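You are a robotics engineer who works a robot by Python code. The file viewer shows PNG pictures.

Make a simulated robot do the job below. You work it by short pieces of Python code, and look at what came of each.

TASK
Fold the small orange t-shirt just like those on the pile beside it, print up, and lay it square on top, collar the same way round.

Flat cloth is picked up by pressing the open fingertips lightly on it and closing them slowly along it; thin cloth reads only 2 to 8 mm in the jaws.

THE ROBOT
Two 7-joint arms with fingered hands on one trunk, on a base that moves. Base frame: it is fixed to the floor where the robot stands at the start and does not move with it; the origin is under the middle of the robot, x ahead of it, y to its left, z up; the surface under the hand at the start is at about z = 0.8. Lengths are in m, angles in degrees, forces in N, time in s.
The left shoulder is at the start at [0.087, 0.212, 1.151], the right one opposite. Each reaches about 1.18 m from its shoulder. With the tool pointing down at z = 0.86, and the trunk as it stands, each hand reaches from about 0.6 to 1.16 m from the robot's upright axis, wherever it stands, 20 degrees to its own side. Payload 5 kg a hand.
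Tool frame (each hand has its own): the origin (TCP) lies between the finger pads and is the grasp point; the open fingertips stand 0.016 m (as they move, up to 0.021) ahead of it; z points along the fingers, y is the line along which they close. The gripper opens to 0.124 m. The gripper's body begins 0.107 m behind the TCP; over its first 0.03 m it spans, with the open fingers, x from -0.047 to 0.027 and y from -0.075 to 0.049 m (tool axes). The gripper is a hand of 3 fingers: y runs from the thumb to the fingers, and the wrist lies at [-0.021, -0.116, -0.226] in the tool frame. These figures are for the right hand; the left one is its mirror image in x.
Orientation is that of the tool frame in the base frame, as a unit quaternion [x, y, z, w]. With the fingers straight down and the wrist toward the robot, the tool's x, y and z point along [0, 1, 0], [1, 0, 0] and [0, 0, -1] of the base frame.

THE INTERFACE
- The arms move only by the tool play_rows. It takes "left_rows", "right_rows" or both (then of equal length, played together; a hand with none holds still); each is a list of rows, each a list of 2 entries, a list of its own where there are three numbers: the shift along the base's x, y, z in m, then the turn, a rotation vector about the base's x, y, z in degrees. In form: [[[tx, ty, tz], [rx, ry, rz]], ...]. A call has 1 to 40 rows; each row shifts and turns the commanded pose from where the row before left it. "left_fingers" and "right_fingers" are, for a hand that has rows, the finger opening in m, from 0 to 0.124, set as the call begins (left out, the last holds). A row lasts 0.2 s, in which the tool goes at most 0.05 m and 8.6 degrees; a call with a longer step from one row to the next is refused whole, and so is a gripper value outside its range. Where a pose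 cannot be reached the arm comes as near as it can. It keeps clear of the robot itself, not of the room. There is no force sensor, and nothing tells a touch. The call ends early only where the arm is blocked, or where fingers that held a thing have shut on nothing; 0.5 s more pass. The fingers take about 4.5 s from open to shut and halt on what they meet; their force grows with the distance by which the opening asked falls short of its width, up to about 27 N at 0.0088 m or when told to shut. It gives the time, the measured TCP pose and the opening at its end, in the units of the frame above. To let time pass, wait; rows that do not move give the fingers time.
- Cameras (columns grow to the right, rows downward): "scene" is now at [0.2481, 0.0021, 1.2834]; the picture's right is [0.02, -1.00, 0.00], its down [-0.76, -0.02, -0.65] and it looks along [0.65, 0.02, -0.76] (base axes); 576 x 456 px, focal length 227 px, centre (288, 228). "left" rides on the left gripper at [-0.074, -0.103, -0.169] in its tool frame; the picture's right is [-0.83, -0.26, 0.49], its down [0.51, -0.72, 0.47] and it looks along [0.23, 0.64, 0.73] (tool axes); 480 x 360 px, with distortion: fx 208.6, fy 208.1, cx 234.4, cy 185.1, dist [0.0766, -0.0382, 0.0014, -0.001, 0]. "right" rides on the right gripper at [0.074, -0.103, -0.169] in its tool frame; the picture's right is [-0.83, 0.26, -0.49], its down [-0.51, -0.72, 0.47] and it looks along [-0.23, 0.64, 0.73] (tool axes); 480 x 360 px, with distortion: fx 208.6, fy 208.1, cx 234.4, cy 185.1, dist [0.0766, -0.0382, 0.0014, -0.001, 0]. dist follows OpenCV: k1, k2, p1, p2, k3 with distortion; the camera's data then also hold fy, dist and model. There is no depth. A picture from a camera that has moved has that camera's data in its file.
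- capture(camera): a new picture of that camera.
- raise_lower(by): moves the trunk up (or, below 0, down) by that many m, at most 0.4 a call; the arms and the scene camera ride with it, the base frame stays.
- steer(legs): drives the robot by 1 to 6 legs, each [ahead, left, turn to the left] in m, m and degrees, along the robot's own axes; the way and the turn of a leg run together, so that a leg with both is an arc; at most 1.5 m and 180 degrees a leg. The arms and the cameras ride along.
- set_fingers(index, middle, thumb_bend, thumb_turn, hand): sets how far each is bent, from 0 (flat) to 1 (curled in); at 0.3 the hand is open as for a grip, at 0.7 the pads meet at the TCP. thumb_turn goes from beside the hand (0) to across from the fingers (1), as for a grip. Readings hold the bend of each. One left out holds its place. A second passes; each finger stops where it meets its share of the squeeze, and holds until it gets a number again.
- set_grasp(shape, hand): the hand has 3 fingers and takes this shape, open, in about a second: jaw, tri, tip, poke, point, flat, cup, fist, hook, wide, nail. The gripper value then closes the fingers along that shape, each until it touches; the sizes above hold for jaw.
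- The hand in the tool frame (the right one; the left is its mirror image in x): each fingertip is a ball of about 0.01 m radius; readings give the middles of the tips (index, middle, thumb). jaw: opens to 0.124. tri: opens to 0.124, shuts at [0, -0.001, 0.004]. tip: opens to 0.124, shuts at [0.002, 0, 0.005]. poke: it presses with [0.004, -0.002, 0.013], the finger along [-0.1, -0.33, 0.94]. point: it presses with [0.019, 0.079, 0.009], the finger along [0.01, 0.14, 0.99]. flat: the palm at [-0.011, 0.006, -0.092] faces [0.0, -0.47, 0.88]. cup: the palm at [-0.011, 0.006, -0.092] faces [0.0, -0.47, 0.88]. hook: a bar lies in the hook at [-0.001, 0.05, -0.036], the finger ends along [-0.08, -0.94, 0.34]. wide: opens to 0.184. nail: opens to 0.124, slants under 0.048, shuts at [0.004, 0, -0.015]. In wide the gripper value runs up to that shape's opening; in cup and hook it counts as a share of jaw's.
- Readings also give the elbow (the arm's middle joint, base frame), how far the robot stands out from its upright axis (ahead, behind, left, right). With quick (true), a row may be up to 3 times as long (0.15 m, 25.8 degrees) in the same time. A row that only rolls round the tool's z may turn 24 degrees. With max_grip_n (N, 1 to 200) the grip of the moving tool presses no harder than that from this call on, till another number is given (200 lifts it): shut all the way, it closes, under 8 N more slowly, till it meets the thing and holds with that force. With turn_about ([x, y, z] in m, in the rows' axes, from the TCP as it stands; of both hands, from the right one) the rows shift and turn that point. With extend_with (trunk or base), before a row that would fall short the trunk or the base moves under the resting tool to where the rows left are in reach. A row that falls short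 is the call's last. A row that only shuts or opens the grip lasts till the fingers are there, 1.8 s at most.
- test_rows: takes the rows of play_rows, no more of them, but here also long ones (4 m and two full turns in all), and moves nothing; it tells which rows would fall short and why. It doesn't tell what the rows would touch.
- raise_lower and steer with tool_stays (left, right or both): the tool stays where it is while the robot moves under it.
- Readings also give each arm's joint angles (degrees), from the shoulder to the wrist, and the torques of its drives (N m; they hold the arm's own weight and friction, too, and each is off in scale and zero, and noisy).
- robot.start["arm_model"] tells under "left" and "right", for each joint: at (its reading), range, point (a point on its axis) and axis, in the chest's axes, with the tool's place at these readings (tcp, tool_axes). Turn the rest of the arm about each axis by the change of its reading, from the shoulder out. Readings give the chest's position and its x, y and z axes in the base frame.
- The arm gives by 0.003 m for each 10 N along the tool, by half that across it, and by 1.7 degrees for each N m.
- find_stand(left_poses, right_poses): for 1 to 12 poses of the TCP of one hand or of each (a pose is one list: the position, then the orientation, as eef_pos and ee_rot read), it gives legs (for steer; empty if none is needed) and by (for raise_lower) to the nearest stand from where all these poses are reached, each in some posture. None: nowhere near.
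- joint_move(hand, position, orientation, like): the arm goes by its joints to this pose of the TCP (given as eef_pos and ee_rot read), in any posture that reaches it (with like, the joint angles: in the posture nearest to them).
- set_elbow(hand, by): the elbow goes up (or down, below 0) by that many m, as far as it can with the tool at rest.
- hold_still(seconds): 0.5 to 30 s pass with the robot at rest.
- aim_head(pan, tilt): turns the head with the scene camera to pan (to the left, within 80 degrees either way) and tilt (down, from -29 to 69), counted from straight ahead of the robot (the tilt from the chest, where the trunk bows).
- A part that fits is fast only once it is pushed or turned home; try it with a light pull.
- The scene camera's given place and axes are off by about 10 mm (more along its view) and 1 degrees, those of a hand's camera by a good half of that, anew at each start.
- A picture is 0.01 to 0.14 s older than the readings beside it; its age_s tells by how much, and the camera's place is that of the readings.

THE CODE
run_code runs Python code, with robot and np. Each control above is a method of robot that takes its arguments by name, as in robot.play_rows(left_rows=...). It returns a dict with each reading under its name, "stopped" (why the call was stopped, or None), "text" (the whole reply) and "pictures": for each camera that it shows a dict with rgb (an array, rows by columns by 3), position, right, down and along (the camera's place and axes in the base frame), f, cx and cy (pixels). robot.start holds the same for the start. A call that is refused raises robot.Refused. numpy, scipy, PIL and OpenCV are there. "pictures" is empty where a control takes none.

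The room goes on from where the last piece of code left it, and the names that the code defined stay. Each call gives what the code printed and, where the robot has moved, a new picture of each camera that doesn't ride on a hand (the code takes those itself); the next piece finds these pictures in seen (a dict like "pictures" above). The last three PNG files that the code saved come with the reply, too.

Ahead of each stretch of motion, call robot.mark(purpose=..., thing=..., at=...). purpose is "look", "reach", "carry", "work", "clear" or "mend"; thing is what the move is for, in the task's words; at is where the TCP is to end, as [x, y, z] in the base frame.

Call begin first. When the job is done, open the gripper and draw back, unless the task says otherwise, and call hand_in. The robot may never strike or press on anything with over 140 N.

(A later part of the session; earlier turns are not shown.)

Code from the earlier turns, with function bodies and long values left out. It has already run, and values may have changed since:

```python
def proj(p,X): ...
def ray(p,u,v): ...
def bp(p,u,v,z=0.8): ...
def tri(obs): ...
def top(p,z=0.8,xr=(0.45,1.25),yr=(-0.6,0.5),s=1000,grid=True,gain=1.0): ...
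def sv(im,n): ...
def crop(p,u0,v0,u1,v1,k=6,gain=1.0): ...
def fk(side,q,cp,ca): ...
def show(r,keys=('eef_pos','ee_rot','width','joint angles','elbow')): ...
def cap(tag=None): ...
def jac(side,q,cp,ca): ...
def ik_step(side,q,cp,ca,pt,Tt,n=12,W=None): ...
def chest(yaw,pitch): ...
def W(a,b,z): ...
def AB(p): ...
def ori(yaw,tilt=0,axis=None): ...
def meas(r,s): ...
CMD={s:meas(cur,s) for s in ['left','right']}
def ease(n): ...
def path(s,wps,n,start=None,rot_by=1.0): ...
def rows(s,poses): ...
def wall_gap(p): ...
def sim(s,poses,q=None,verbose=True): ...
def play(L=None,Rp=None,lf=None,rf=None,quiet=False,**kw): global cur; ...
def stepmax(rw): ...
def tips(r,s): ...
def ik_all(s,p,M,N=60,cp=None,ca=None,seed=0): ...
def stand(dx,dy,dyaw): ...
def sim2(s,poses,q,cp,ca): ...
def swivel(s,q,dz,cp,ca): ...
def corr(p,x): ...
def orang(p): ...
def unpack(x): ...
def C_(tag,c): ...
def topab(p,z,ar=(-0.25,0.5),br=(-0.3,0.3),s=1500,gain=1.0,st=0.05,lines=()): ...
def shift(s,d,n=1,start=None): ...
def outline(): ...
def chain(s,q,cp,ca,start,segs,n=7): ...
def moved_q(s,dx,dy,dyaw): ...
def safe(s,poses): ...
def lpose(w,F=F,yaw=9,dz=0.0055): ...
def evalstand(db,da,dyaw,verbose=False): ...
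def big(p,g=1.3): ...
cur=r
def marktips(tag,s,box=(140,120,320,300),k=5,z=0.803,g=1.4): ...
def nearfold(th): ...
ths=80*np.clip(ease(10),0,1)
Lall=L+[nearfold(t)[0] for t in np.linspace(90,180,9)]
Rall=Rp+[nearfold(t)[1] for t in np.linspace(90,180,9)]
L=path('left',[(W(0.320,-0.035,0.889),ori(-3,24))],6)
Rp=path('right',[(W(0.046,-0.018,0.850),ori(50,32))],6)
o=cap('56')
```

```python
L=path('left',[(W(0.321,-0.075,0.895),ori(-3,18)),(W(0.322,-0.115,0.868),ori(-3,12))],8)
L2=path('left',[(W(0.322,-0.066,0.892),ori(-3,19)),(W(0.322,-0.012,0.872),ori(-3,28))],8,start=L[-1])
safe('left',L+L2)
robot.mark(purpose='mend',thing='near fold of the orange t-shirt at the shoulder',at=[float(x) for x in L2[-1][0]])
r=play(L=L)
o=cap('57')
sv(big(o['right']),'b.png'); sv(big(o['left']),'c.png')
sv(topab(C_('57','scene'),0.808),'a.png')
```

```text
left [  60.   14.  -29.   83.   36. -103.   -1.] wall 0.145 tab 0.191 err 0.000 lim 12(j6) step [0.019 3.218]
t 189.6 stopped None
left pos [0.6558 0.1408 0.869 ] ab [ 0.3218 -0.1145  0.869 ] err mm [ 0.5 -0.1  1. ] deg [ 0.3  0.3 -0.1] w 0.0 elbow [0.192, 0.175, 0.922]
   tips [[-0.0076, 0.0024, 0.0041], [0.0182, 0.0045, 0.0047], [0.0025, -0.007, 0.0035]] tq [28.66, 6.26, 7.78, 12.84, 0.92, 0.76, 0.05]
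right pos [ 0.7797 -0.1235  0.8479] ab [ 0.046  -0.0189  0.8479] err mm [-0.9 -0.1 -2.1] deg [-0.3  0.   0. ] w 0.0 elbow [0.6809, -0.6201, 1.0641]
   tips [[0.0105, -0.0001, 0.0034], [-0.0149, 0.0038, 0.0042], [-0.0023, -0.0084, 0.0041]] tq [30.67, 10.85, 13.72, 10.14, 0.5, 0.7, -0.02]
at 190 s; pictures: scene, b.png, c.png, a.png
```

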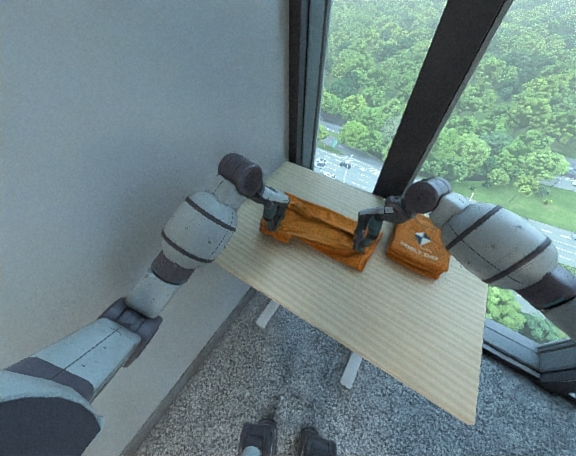

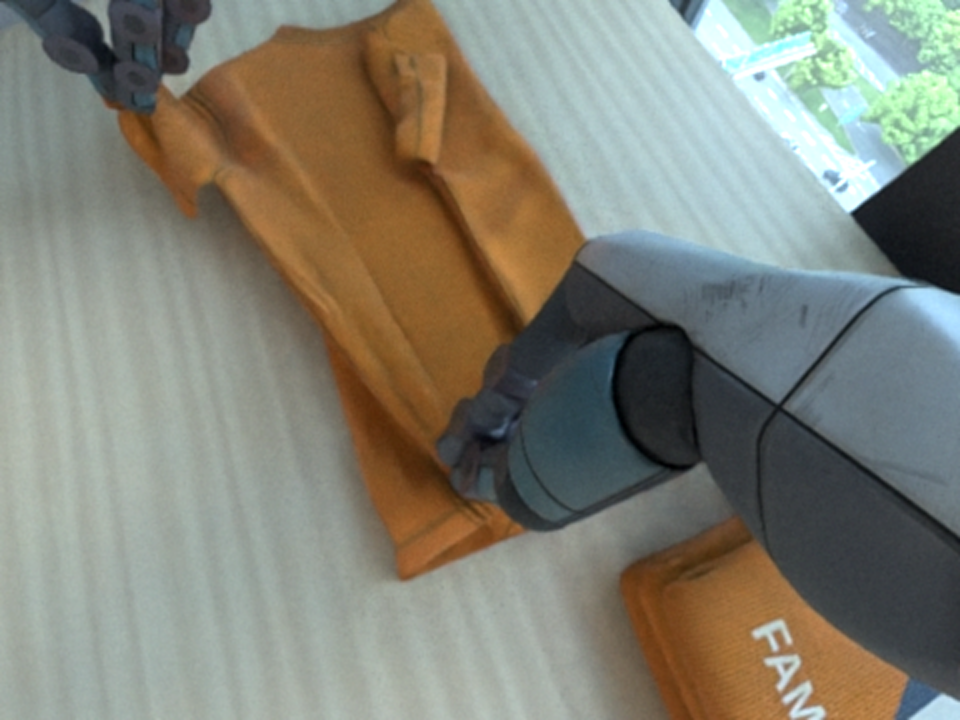

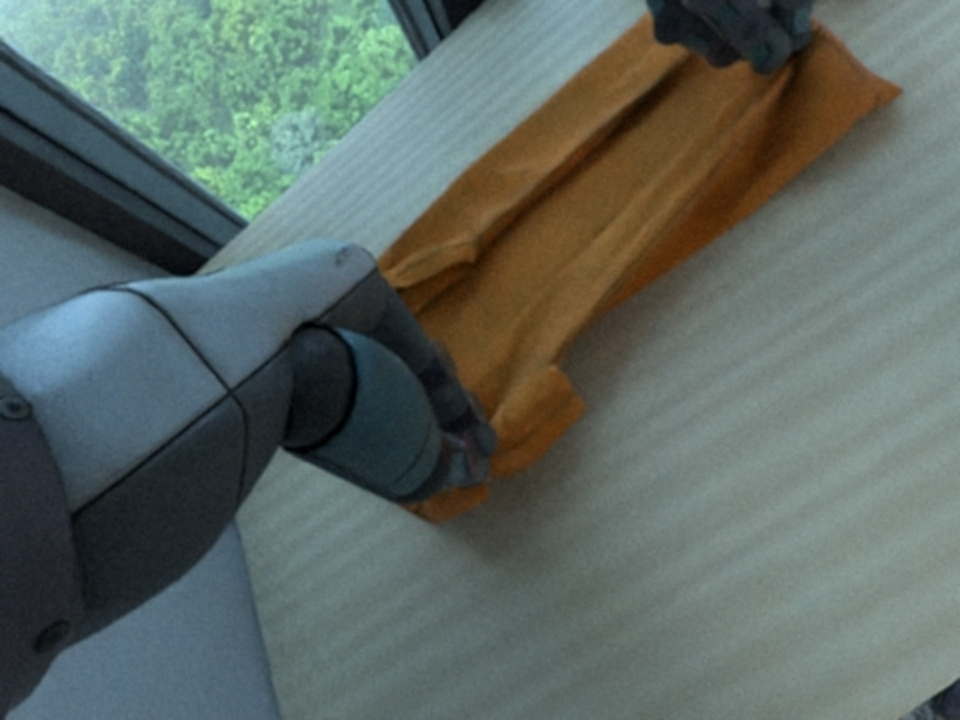

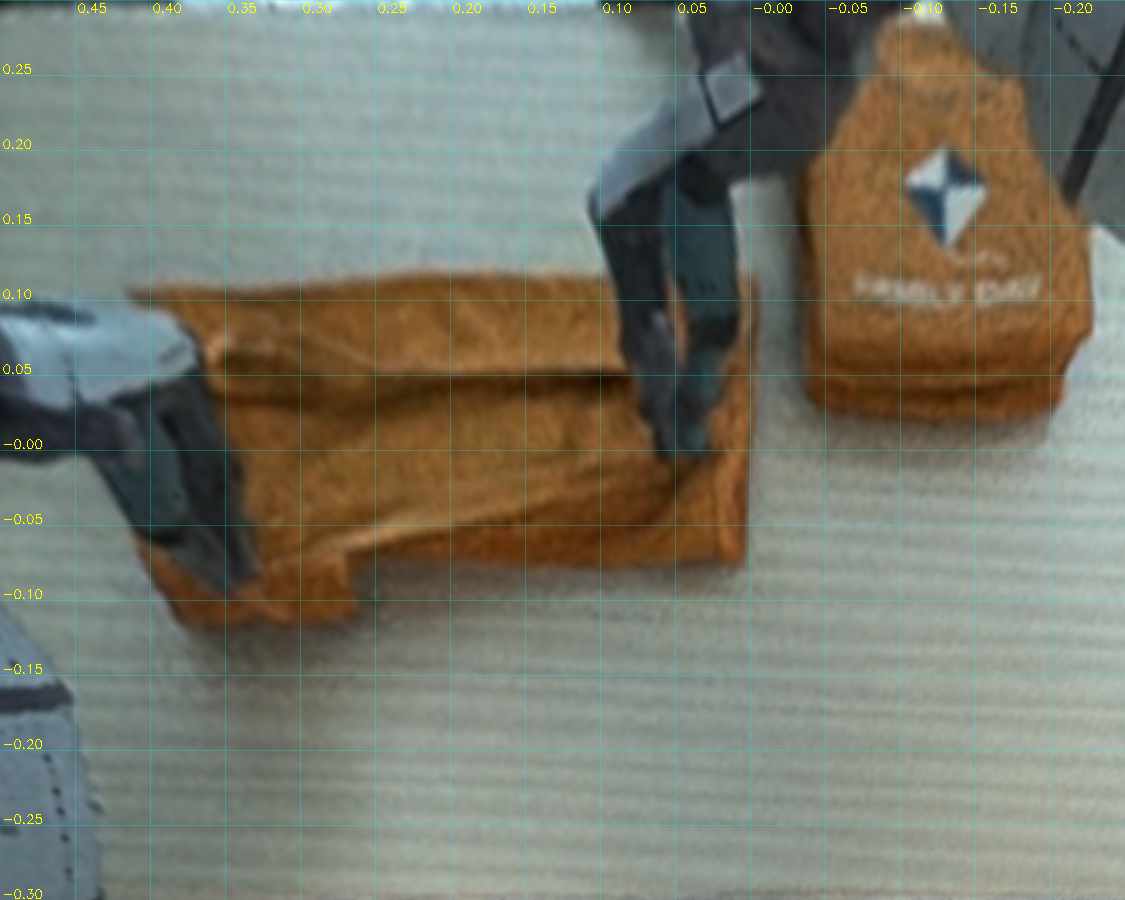

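```python
L=path('left',[(W(0.321,-0.146,0.838),ori(-3,6))],5)
safe('left',L)
r=play(L=L)
o=cap('58')
sv(big(o['right']),'b.png')
L2=path('left',[(W(0.321,-0.115,0.868),ori(-3,12)),(W(0.322,-0.066,0.886),ori(-3,19))],7)
safe('left',L2)
sv(big(o['left']),'c.png')
sv(topab(C_('58','scene'),0.808),'a.png')
```

```text
left [ 33.  27. -20. 115.  34. -85.  -0.] wall 0.145 tab 0.204 err 0.000 lim 22(j6) step [0.013 1.776]
t 193.7 stopped None
left pos [0.6249 0.1369 0.8392] ab [ 0.3212 -0.1456  0.8392] err mm [0.4 0.2 1.2] deg [ 0.5 -0.  -0.1] w 0.0 elbow [0.1249, 0.1631, 0.9048]
   tips [[-0.0076, 0.0024, 0.0041], [0.0182, 0.0045, 0.0047], [0.0025, -0.007, 0.0035]] tq [25.59, 9.84, 9.12, 13.66, 0.61, 0.92, -0.19]
right pos [ 0.7795 -0.1233  0.8478] ab [ 0.0462 -0.0191  0.8478] err mm [-1.1  0.1 -2.2] deg [-0.3  0.   0. ] w 0.0 elbow [0.6809, -0.6201, 1.0641]
   tips [[0.0105, -0.0001, 0.0034], [-0.0149, 0.0038, 0.0042], [-0.0023, -0.0084, 0.0041]] tq [30.6, 11.38, 13.86, 10.2, 0.42, 0.57, 0.03]
left [  51.   20.  -25.   99.   37. -101.    1.] wall 0.145 tab 0.199 err 0.000 lim 14(j6) step [0.019 2.749]
at 194 s; pictures: scene, b.png, c.png, a.png
```

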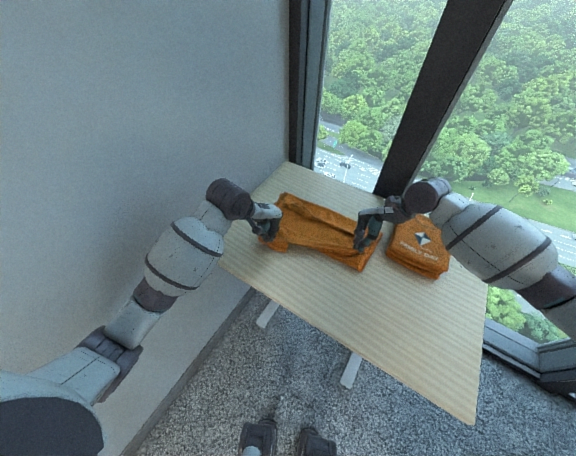

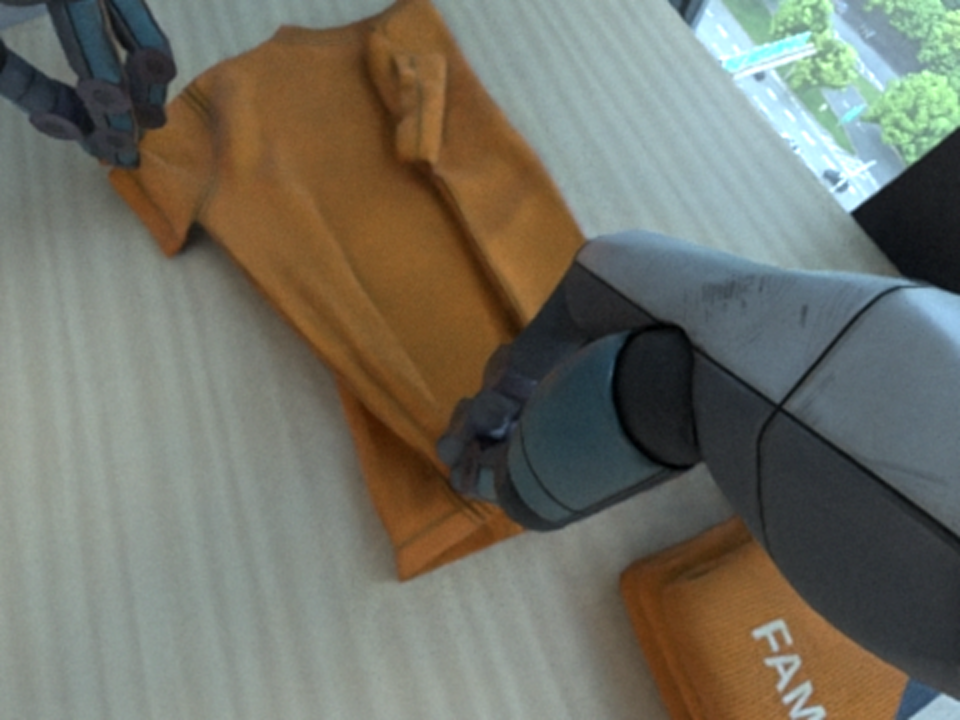

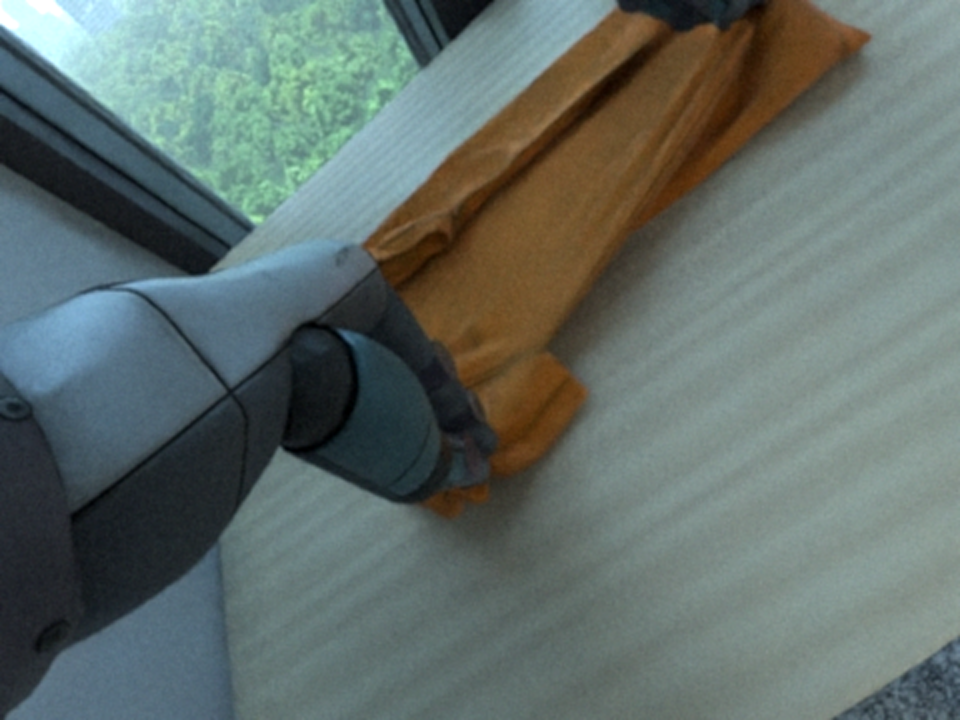

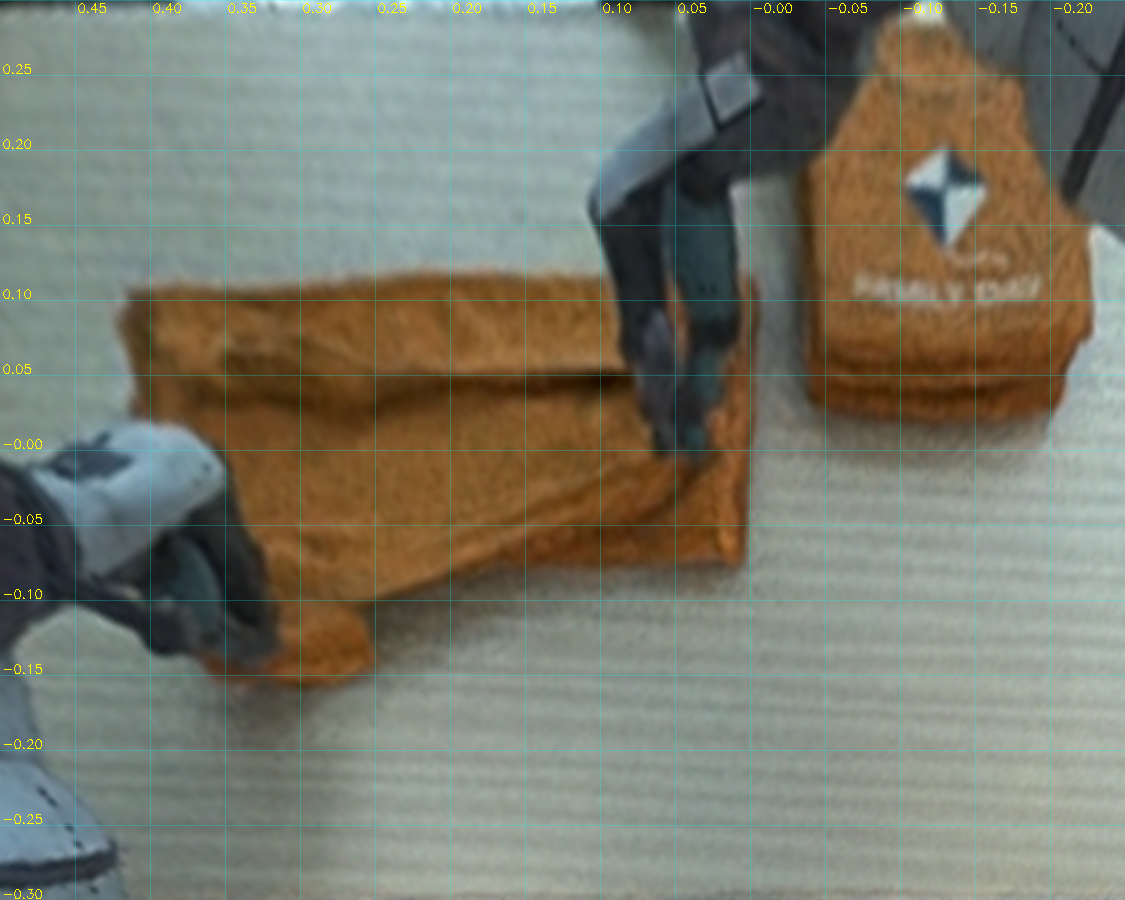

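```python
L2=path('left',[(W(0.321,-0.115,0.868),ori(-3,12)),(W(0.322,-0.07,0.886),ori(-3,19)),(W(0.322,-0.025,0.878),ori(-3,26))],10)
safe('left',L2)
robot.mark(purpose='work',thing='fold the near side of the orange t-shirt in',at=[float(x) for x in W(0.322,0.02,0.838)])
r=play(L=L2)
o=cap('59')
sv(big(o['right']),'b.png'); sv(big(o['left']),'c.png')
sv(topab(C_('59','scene'),0.808),'a.png')
```

```text
left [  58.   16.  -29.   87.   37. -103.   -0.] wall 0.145 tab 0.190 err 0.000 lim 12(j6) step [0.021 2.935]
t 196.6 stopped None
left pos [0.7445 0.1503 0.8789] ab [ 0.322  -0.0253  0.8789] err mm [-0.3 -0.   0.9] deg [ 0.1  0.3 -0.4] w 0.0 elbow [0.3261, 0.1719, 0.9771]
   tips [[-0.0076, 0.0024, 0.0041], [0.0182, 0.0045, 0.0047], [0.0025, -0.007, 0.0035]] tq [38.56, 1.24, 8.33, 14.78, 0.75, 0.5, -0.27]
right pos [ 0.7797 -0.1234  0.8478] ab [ 0.0461 -0.0189  0.8478] err mm [-0.9  0.  -2.2] deg [-0.4  0.   0.1] w 0.0 elbow [0.6809, -0.6201, 1.0641]
   tips [[0.0105, -0.0001, 0.0034], [-0.0149, 0.0038, 0.0042], [-0.0023, -0.0084, 0.0041]] tq [29.85, 11.4, 14.08, 10.49, 0.65, 0.92, -0.04]
at 197 s; pictures: scene, b.png, c.png, a.png
```

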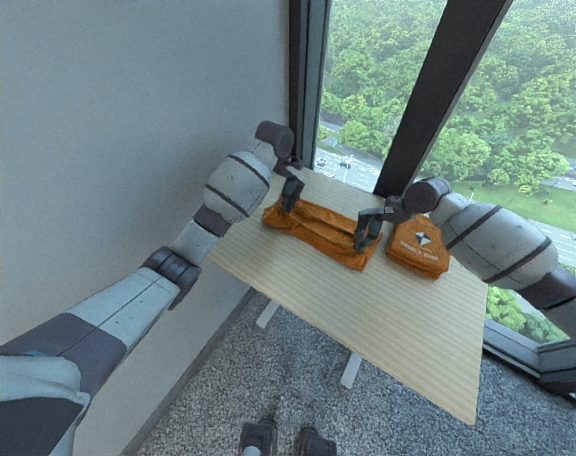

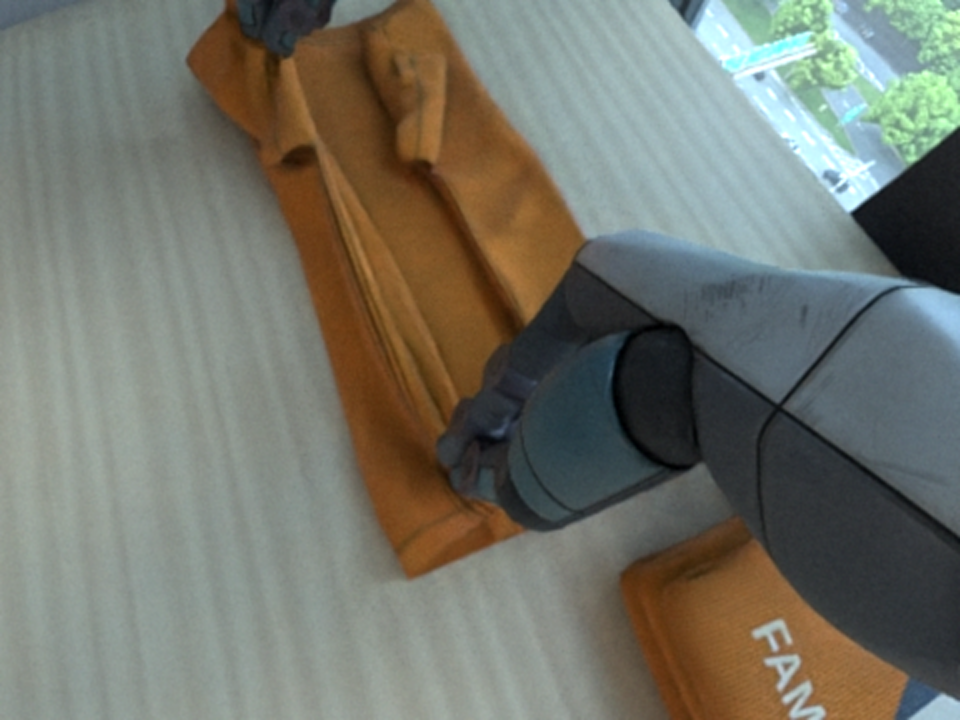

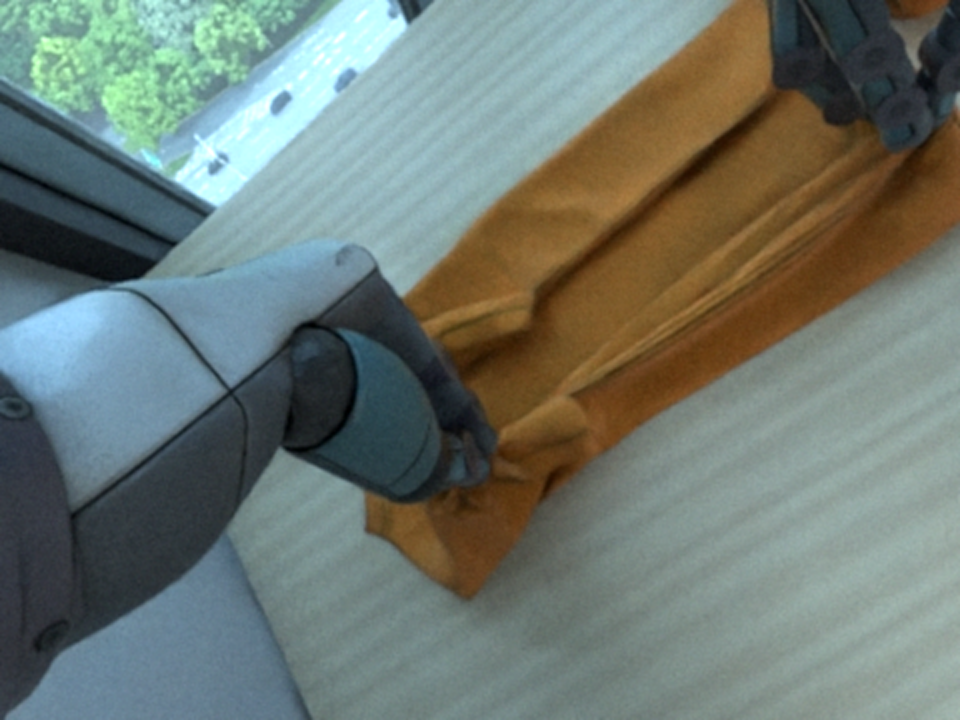

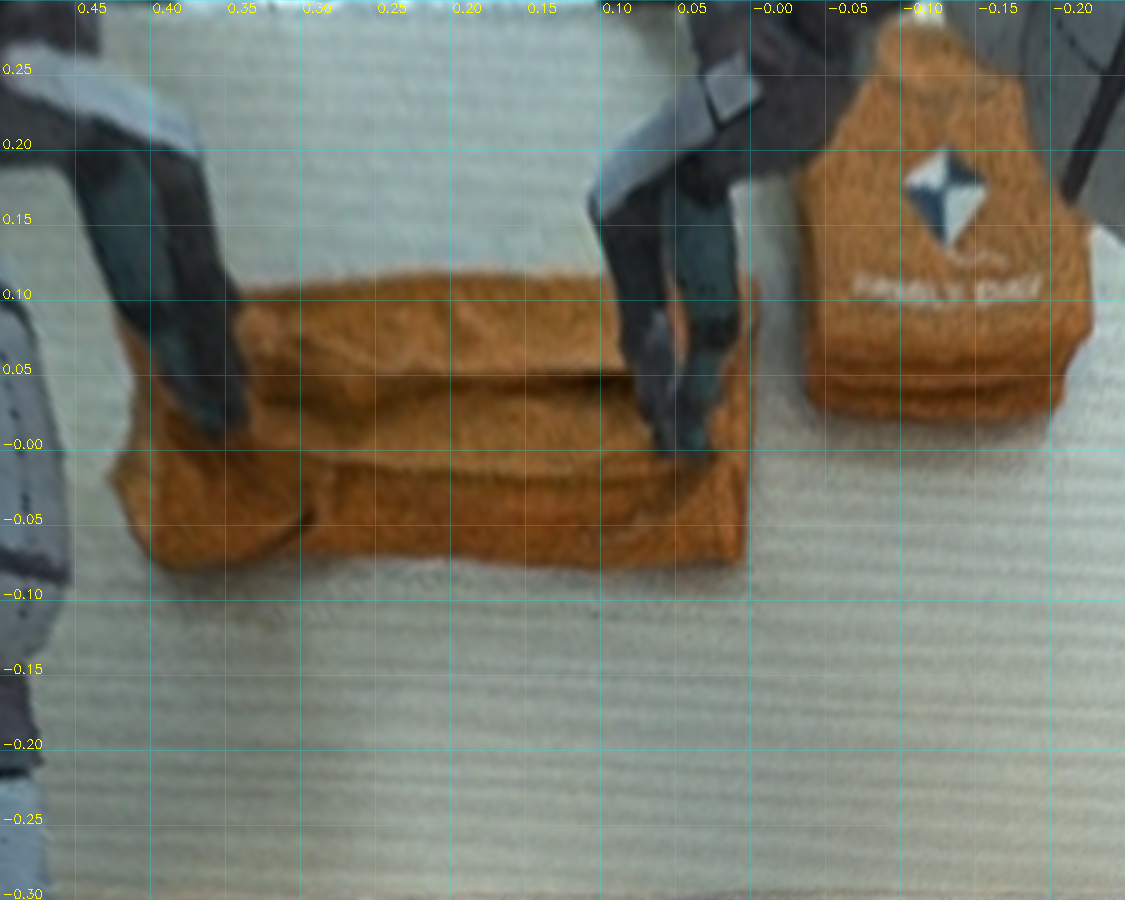

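```python
L=path('left',[(W(0.322,0.012,0.856),ori(-3,32))],6)
Rp=path('right',[(W(0.045,-0.004,0.841),ori(50,36))],6)
safe('left',L); safe('right',Rp)
r=play(L=L,Rp=Rp)
o=cap('60')
sv(big(o['right']),'b.png'); sv(big(o['left']),'c.png')
sv(topab(C_('60','scene'),0.808),'a.png')
```

```text
left [  64.   12.  -31.   73.   36. -103.   -3.] wall 0.162 tab 0.194 err 0.000 lim 12(j6) step [0.01  1.444]
right [ 60.  45. -52.  96.  76. -75.  23.] wall 0.599 tab 0.261 err 0.000 lim 40(j6) step [0.004 0.963]
t 201.5 stopped None
left pos [0.7819 0.1534 0.8574] ab [0.3212 0.0122 0.8574] err mm [ 0.3 -0.8  1.4] deg [ 0.4 -0.2 -0.5] w 0.0 elbow [0.372, 0.1649, 1.0059]
   tips [[-0.0076, 0.0024, 0.0041], [0.0182, 0.0045, 0.0047], [0.0025, -0.007, 0.0035]] tq [41.21, 0.85, 8.39, 14.54, 0.81, 0.13, -0.21]
right pos [ 0.7945 -0.1227  0.8388] ab [ 0.0453 -0.0041  0.8388] err mm [-0.1  0.3 -2.2] deg [-0.1 -0.2  0.1] w 0.0 elbow [0.6838, -0.6059, 1.0601]
   tips [[0.0105, -0.0001, 0.0034], [-0.0149, 0.0038, 0.0042], [-0.0023, -0.0084, 0.0041]] tq [31.84, 11.13, 13.62, 10.44, 0.8, 0.75, 0.04]
at 202 s; pictures: scene, b.png, c.png, a.png
```

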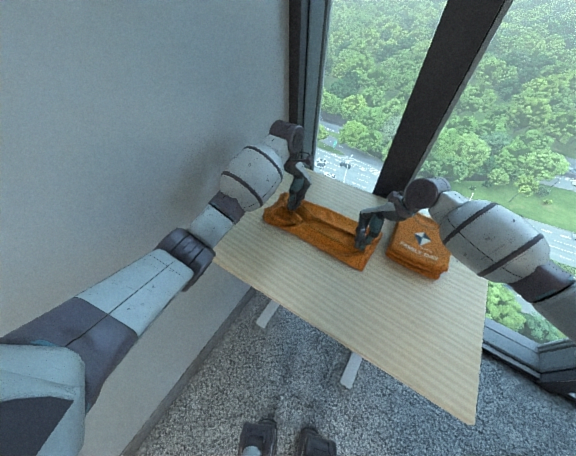

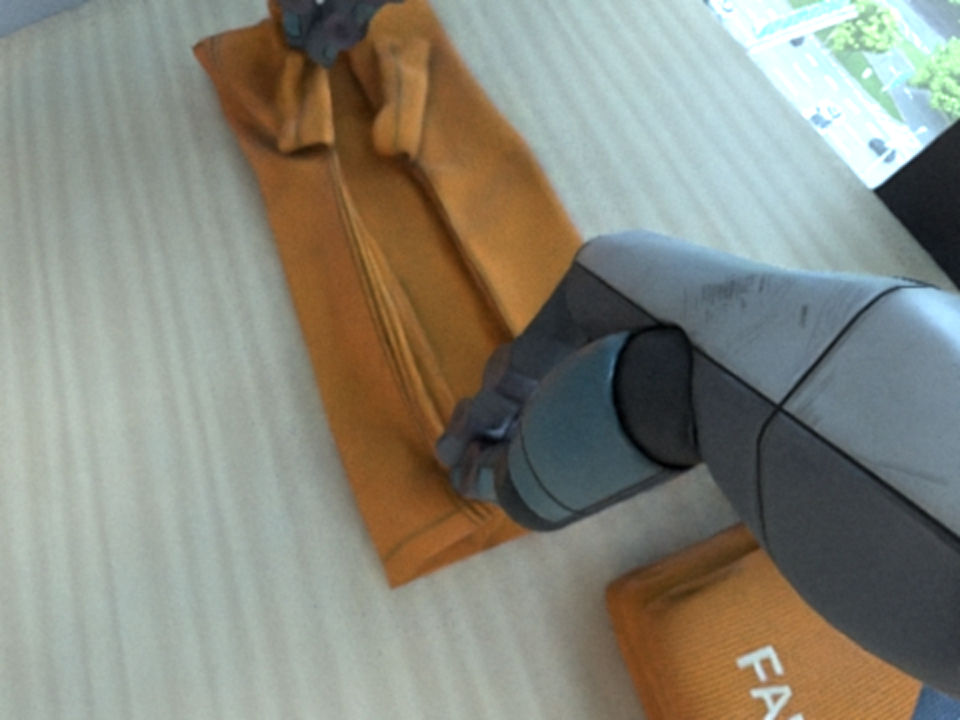

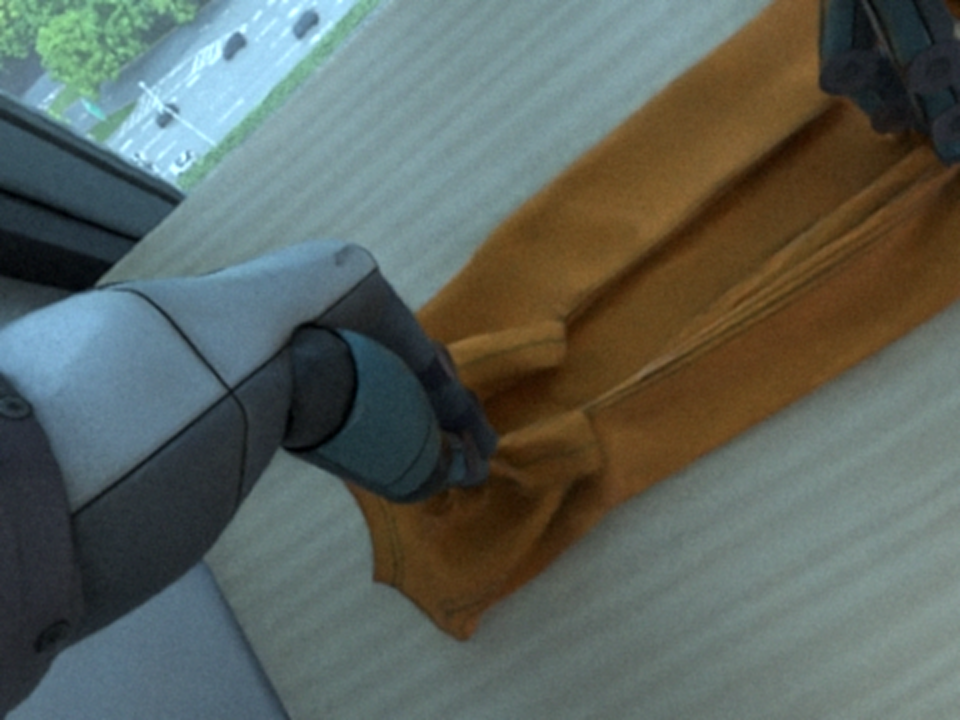

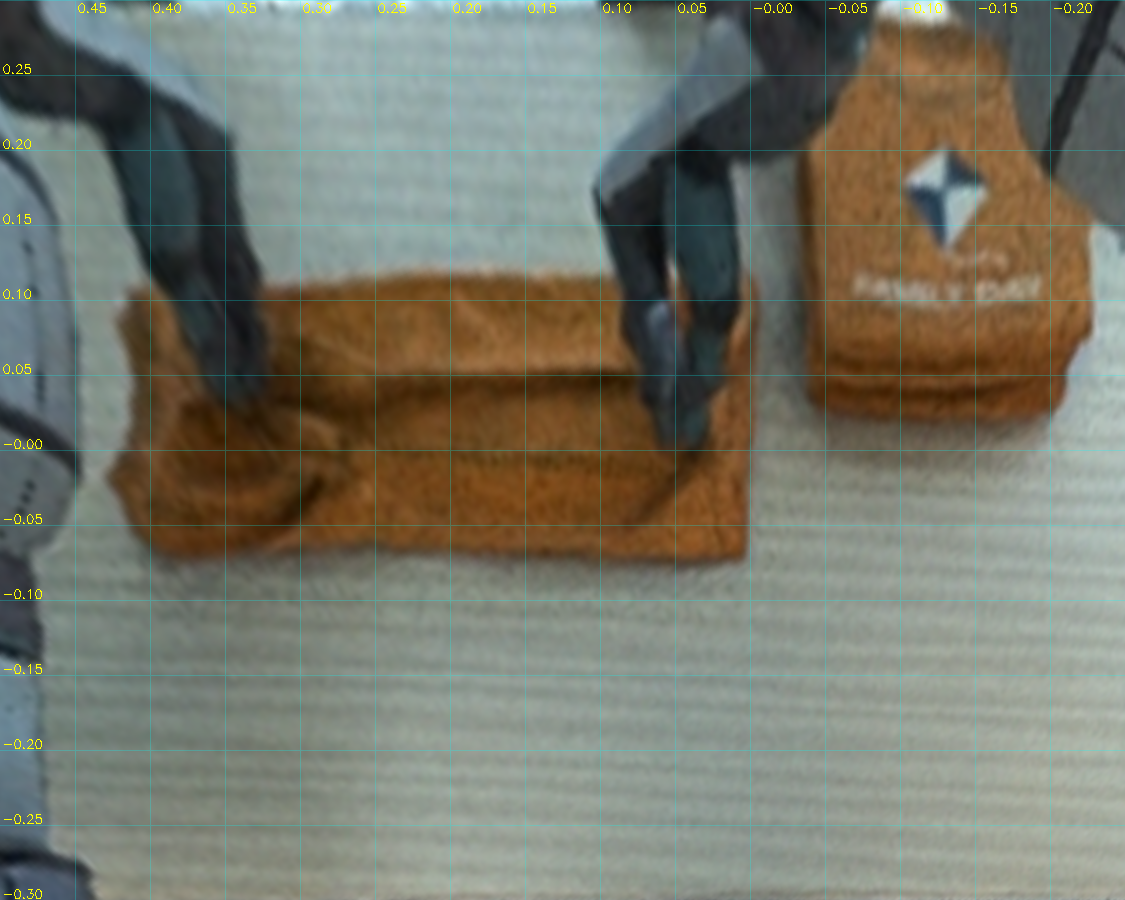

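```python
L=path('left',[(W(0.321,0.033,0.846),ori(-3,35))],5)
Rp=path('right',[(W(0.043,0.014,0.833),ori(50,40))],5)
safe('left',L); safe('right',Rp)
r=play(L=L,Rp=Rp)
o=cap('61')
for s in ['left','right']: print([AB(t).round(4) for t in tips(cur,s)])
sv(big(o['right']),'b.png'); sv(big(o['left']),'c.png')
sv(topab(C_('61','scene'),0.808),'a.png')
```

```text
left [  68.   10.  -34.   65.   37. -101.   -4.] wall 0.175 tab 0.208 err 0.000 lim 13(j6) step [0.007 0.888]
right [ 61.  43. -51.  89.  80. -77.  20.] wall 0.600 tab 0.250 err 0.000 lim 38(j6) step [0.006 1.184]
t 205.6 stopped None
left pos [0.8026 0.1546 0.847 ] ab [0.3202 0.033  0.847 ] err mm [ 0.  -0.8  1. ] deg [ 0.   0.1 -0.6] w 0.0 elbow [0.3992, 0.171, 1.0377]
   tips [[-0.0076, 0.0024, 0.0041], [0.0182, 0.0045, 0.0047], [0.0025, -0.007, 0.0035]] tq [44.68, -0.5, 8.57, 15.02, 0.77, 0.2, -0.05]
right pos [ 0.8119 -0.123   0.8305] ab [0.0432 0.0132 0.8305] err mm [-0.8  0.1 -2.5] deg [0.1 0.1 0.1] w 0.0 elbow [0.6879, -0.589, 1.058]
   tips [[0.0105, -0.0001, 0.0034], [-0.0149, 0.0038, 0.0042], [-0.0023, -0.0084, 0.0041]] tq [32.93, 11.31, 13.55, 10.84, 0.81, 0.62, 0.03]
[array([0.3123, 0.0315, 0.843 ]), array([0.3375, 0.0364, 0.839 ]), array([0.3238, 0.0256, 0.8479])]
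[array([0.0506, 0.0053, 0.8327]), array([0.0351, 0.0205, 0.8189]), array([0.0357, 0.0072, 0.8302])]
at 206 s; pictures: scene, b.png, c.png, a.png
```

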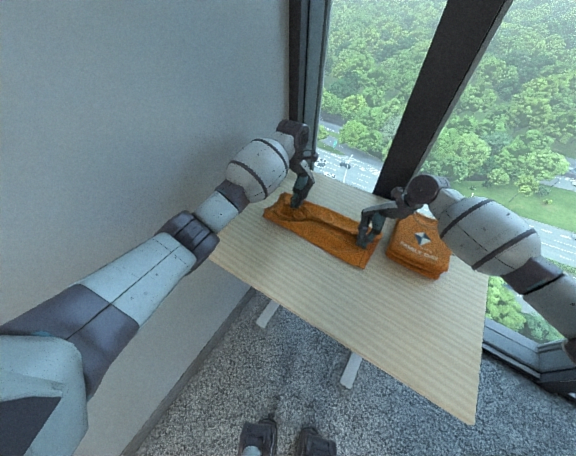

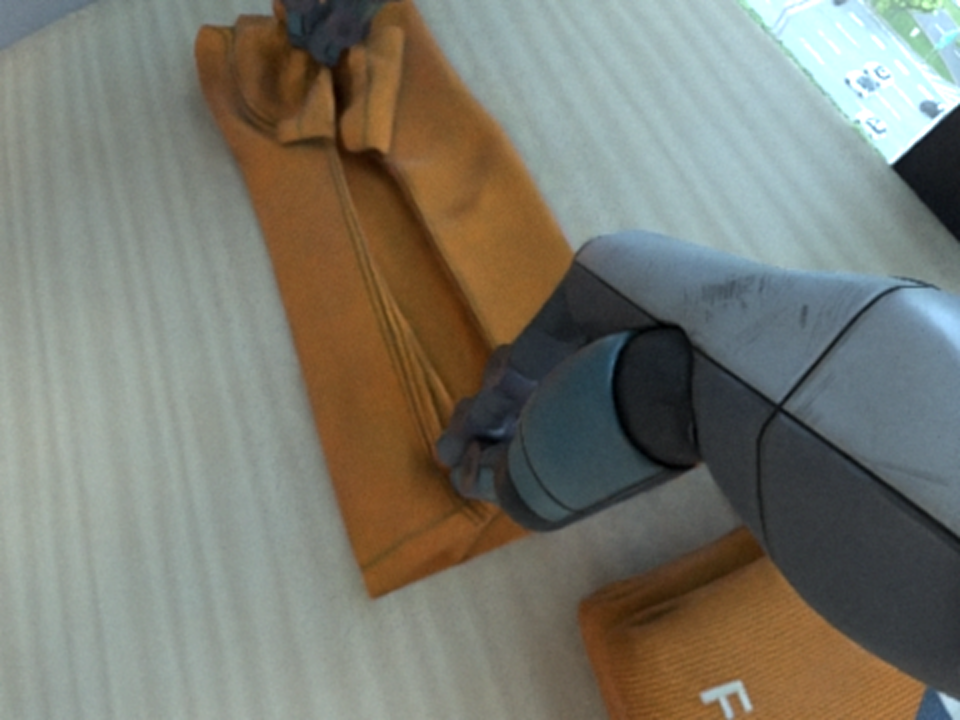

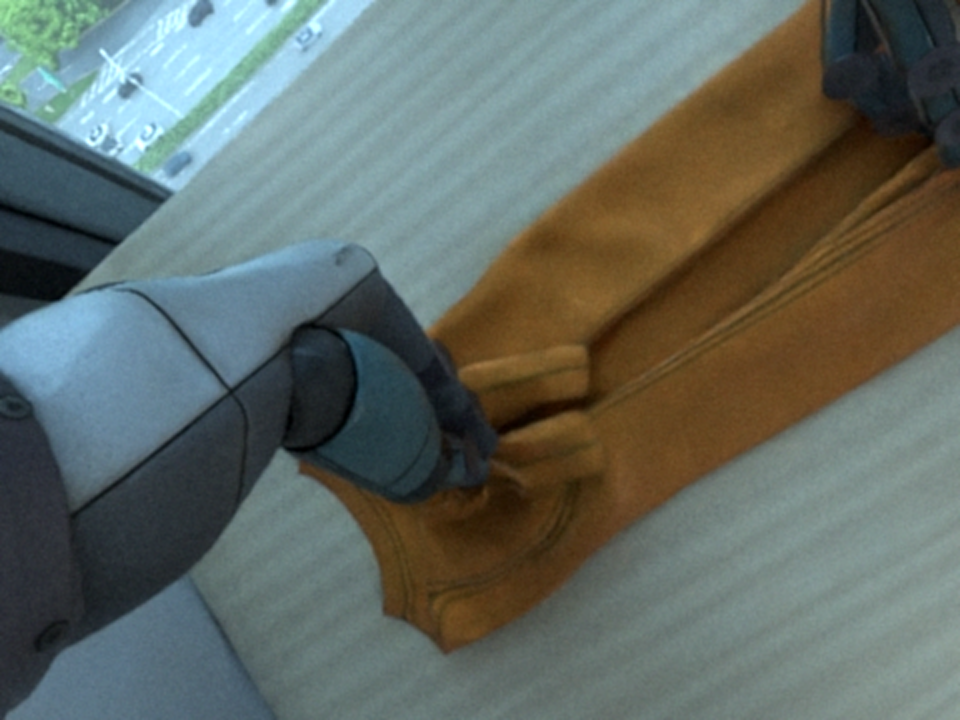

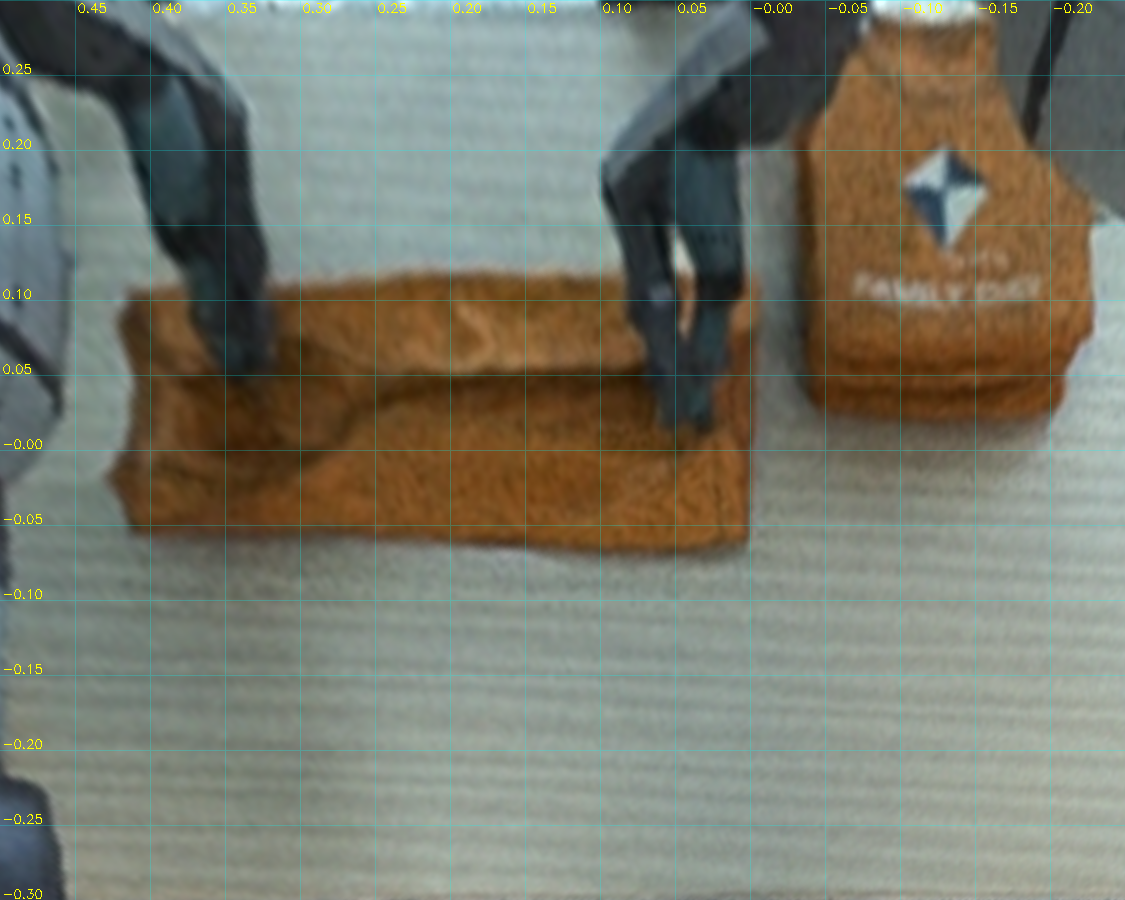

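```python
robot.mark(purpose='clear',thing='near flap of the orange t-shirt',at=[float(x) for x in W(0.31,0.05,0.89)])
Ml_,Mr_=CMD['left'][1],CMD['right'][1]
L=shift('left',-0.008*Ml_[:,1]+np.array([0,0,-0.009]),4); Rp=shift('right',-0.008*Mr_[:,1],4)
L+=[L[-1]]; Rp+=[Rp[-1]]
L+=path('left',[(L[-1][0]-0.03*Ml_[:,2],Ml_),(W(0.30,0.04,0.90),ori(0,22))],7,start=L[-1])
Rp+=path('right',[(Rp[-1][0]-0.03*Mr_[:,2],Mr_),(W(0.025,0.055,0.89),ori(68,22))],7,start=Rp[-1])
safe('left',L); safe('right',Rp)
r=play(L=L,Rp=Rp,lf=0.022,rf=0.022)
o=cap('62')
sv(big(o['right']),'b.png'); sv(big(o['left']),'c.png')
sv(topab(C_('62','scene'),0.808),'a.png')
```

```text
left [ 66.  15. -37.  81.  39. -96.   6.] wall 0.154 tab 0.218 err 0.000 lim 15(j6) step [0.013 4.668]
right [ 62.  47. -47.  95.  80. -71.  -1.] wall 0.603 tab 0.251 err 0.000 lim 37(j6) step [0.017 7.236]
t 209.0 stopped None
left pos [0.8117 0.1347 0.901 ] ab [0.2995 0.0399 0.901 ] err mm [-0.  -0.5  1. ] deg [ 0.3  0.1 -0.1] w 0.023 elbow [0.3639, 0.198, 1.0289]
   tips [[-0.0083, 0.0196, 0.0057], [0.0164, 0.0214, 0.0048], [0.0, -0.0223, 0.003]] tq [42.44, -0.81, 10.44, 12.93, 0.76, 0.48, -0.42]
right pos [ 0.8548 -0.1367  0.8881] ab [0.025  0.0544 0.8881] err mm [-0.6 -0.  -1.9] deg [-0.  -0.3  0.2] w 0.0235 elbow [0.69, -0.622, 1.0799]
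   tips [[0.0093, 0.0207, 0.0054], [-0.0149, 0.021, 0.0042], [0.0004, -0.022, 0.0033]] tq [32.0, 11.75, 14.4, 9.84, 0.96, 0.92, 0.16]
at 209 s; pictures: scene, b.png, c.png, a.png
```

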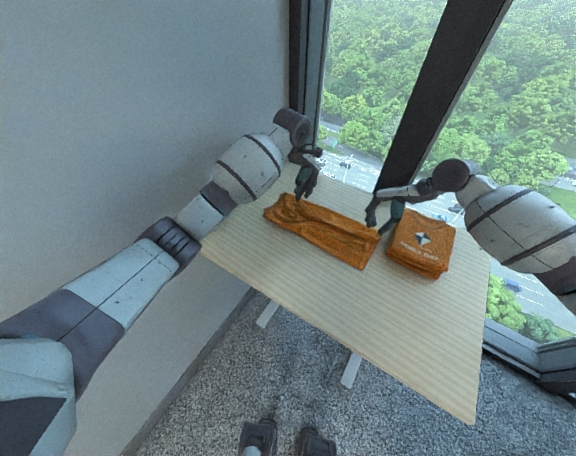

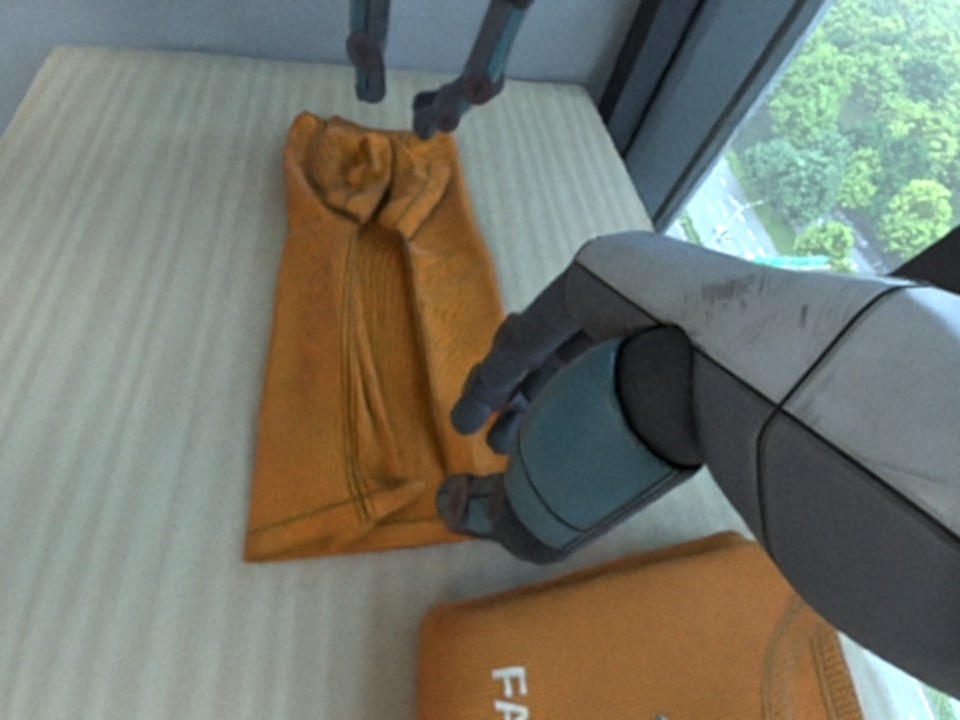

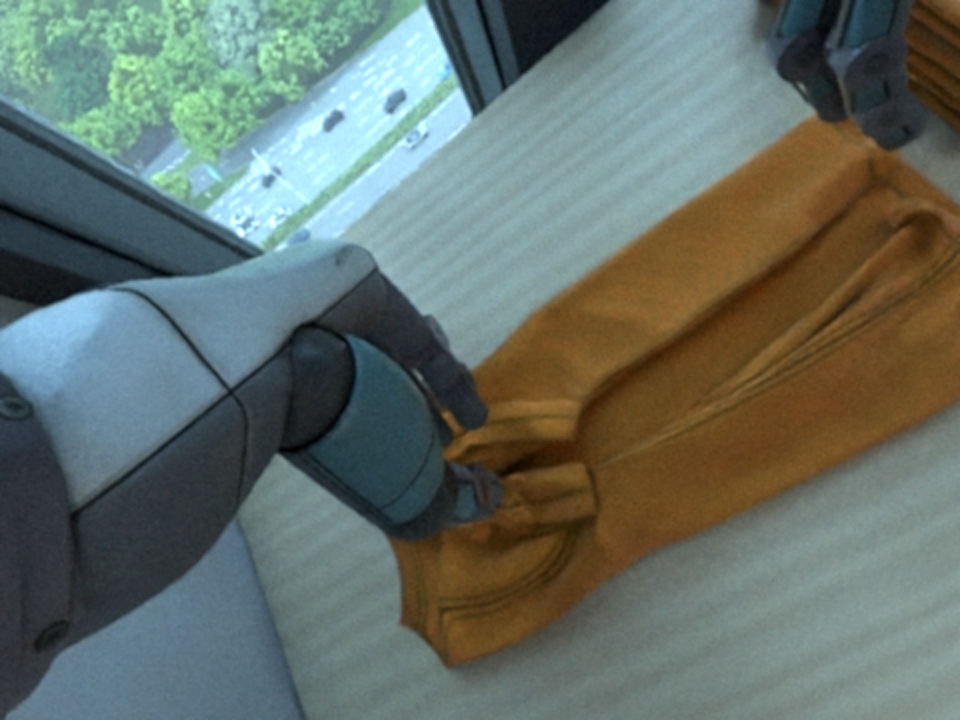

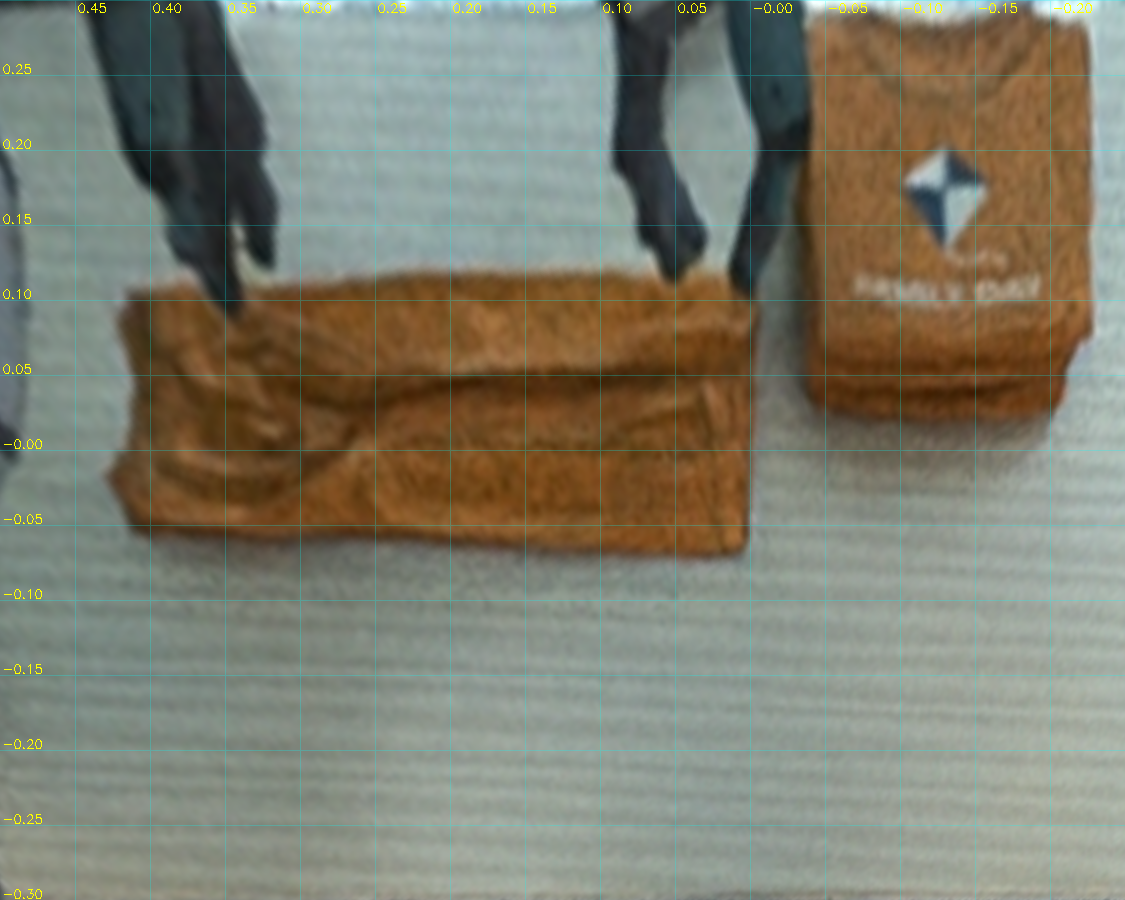

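```python
pr,pl,ps=C_('62','right'),C_('62','left'),C_('62','scene')
sv(crop(pr,130,40,250,140,9,1.3),'a.png')
sv(crop(pl,180,170,330,340,6,1.4),'b.png')
sv(crop(pr,110,190,260,300,7,1.3),'c.png')
for nm,a_,b_ in [('near slv low corner',(180,111),(298,257)),('near shoulder',(153,57),(225,333)),('far slv corner',(204,119),(290,201)),('dog ear',(211,243),(452,102))]:
    X,e=tri([(pr,*a_),(pl,*b_)]); print(nm,AB(X),e)
```

```text
near slv low corner [ 0.2692 -0.0088  0.8104] [array([-7.6, -0.7]), array([-5.9, -9.4])]
near shoulder [ 0.3974 -0.0436  0.822 ] [array([-2.6, -0.5]), array([-1.6, -4. ])]
far slv corner [0.2359 0.041  0.8231] [array([-0.9,  0.1]), array([-0.7, -0.9])]
dog ear [0.0297 0.0319 0.8194] [array([-0.7,  0.1]), array([-0.6, -0.5])]
at 209 s; pictures: a.png, b.png, c.png
```

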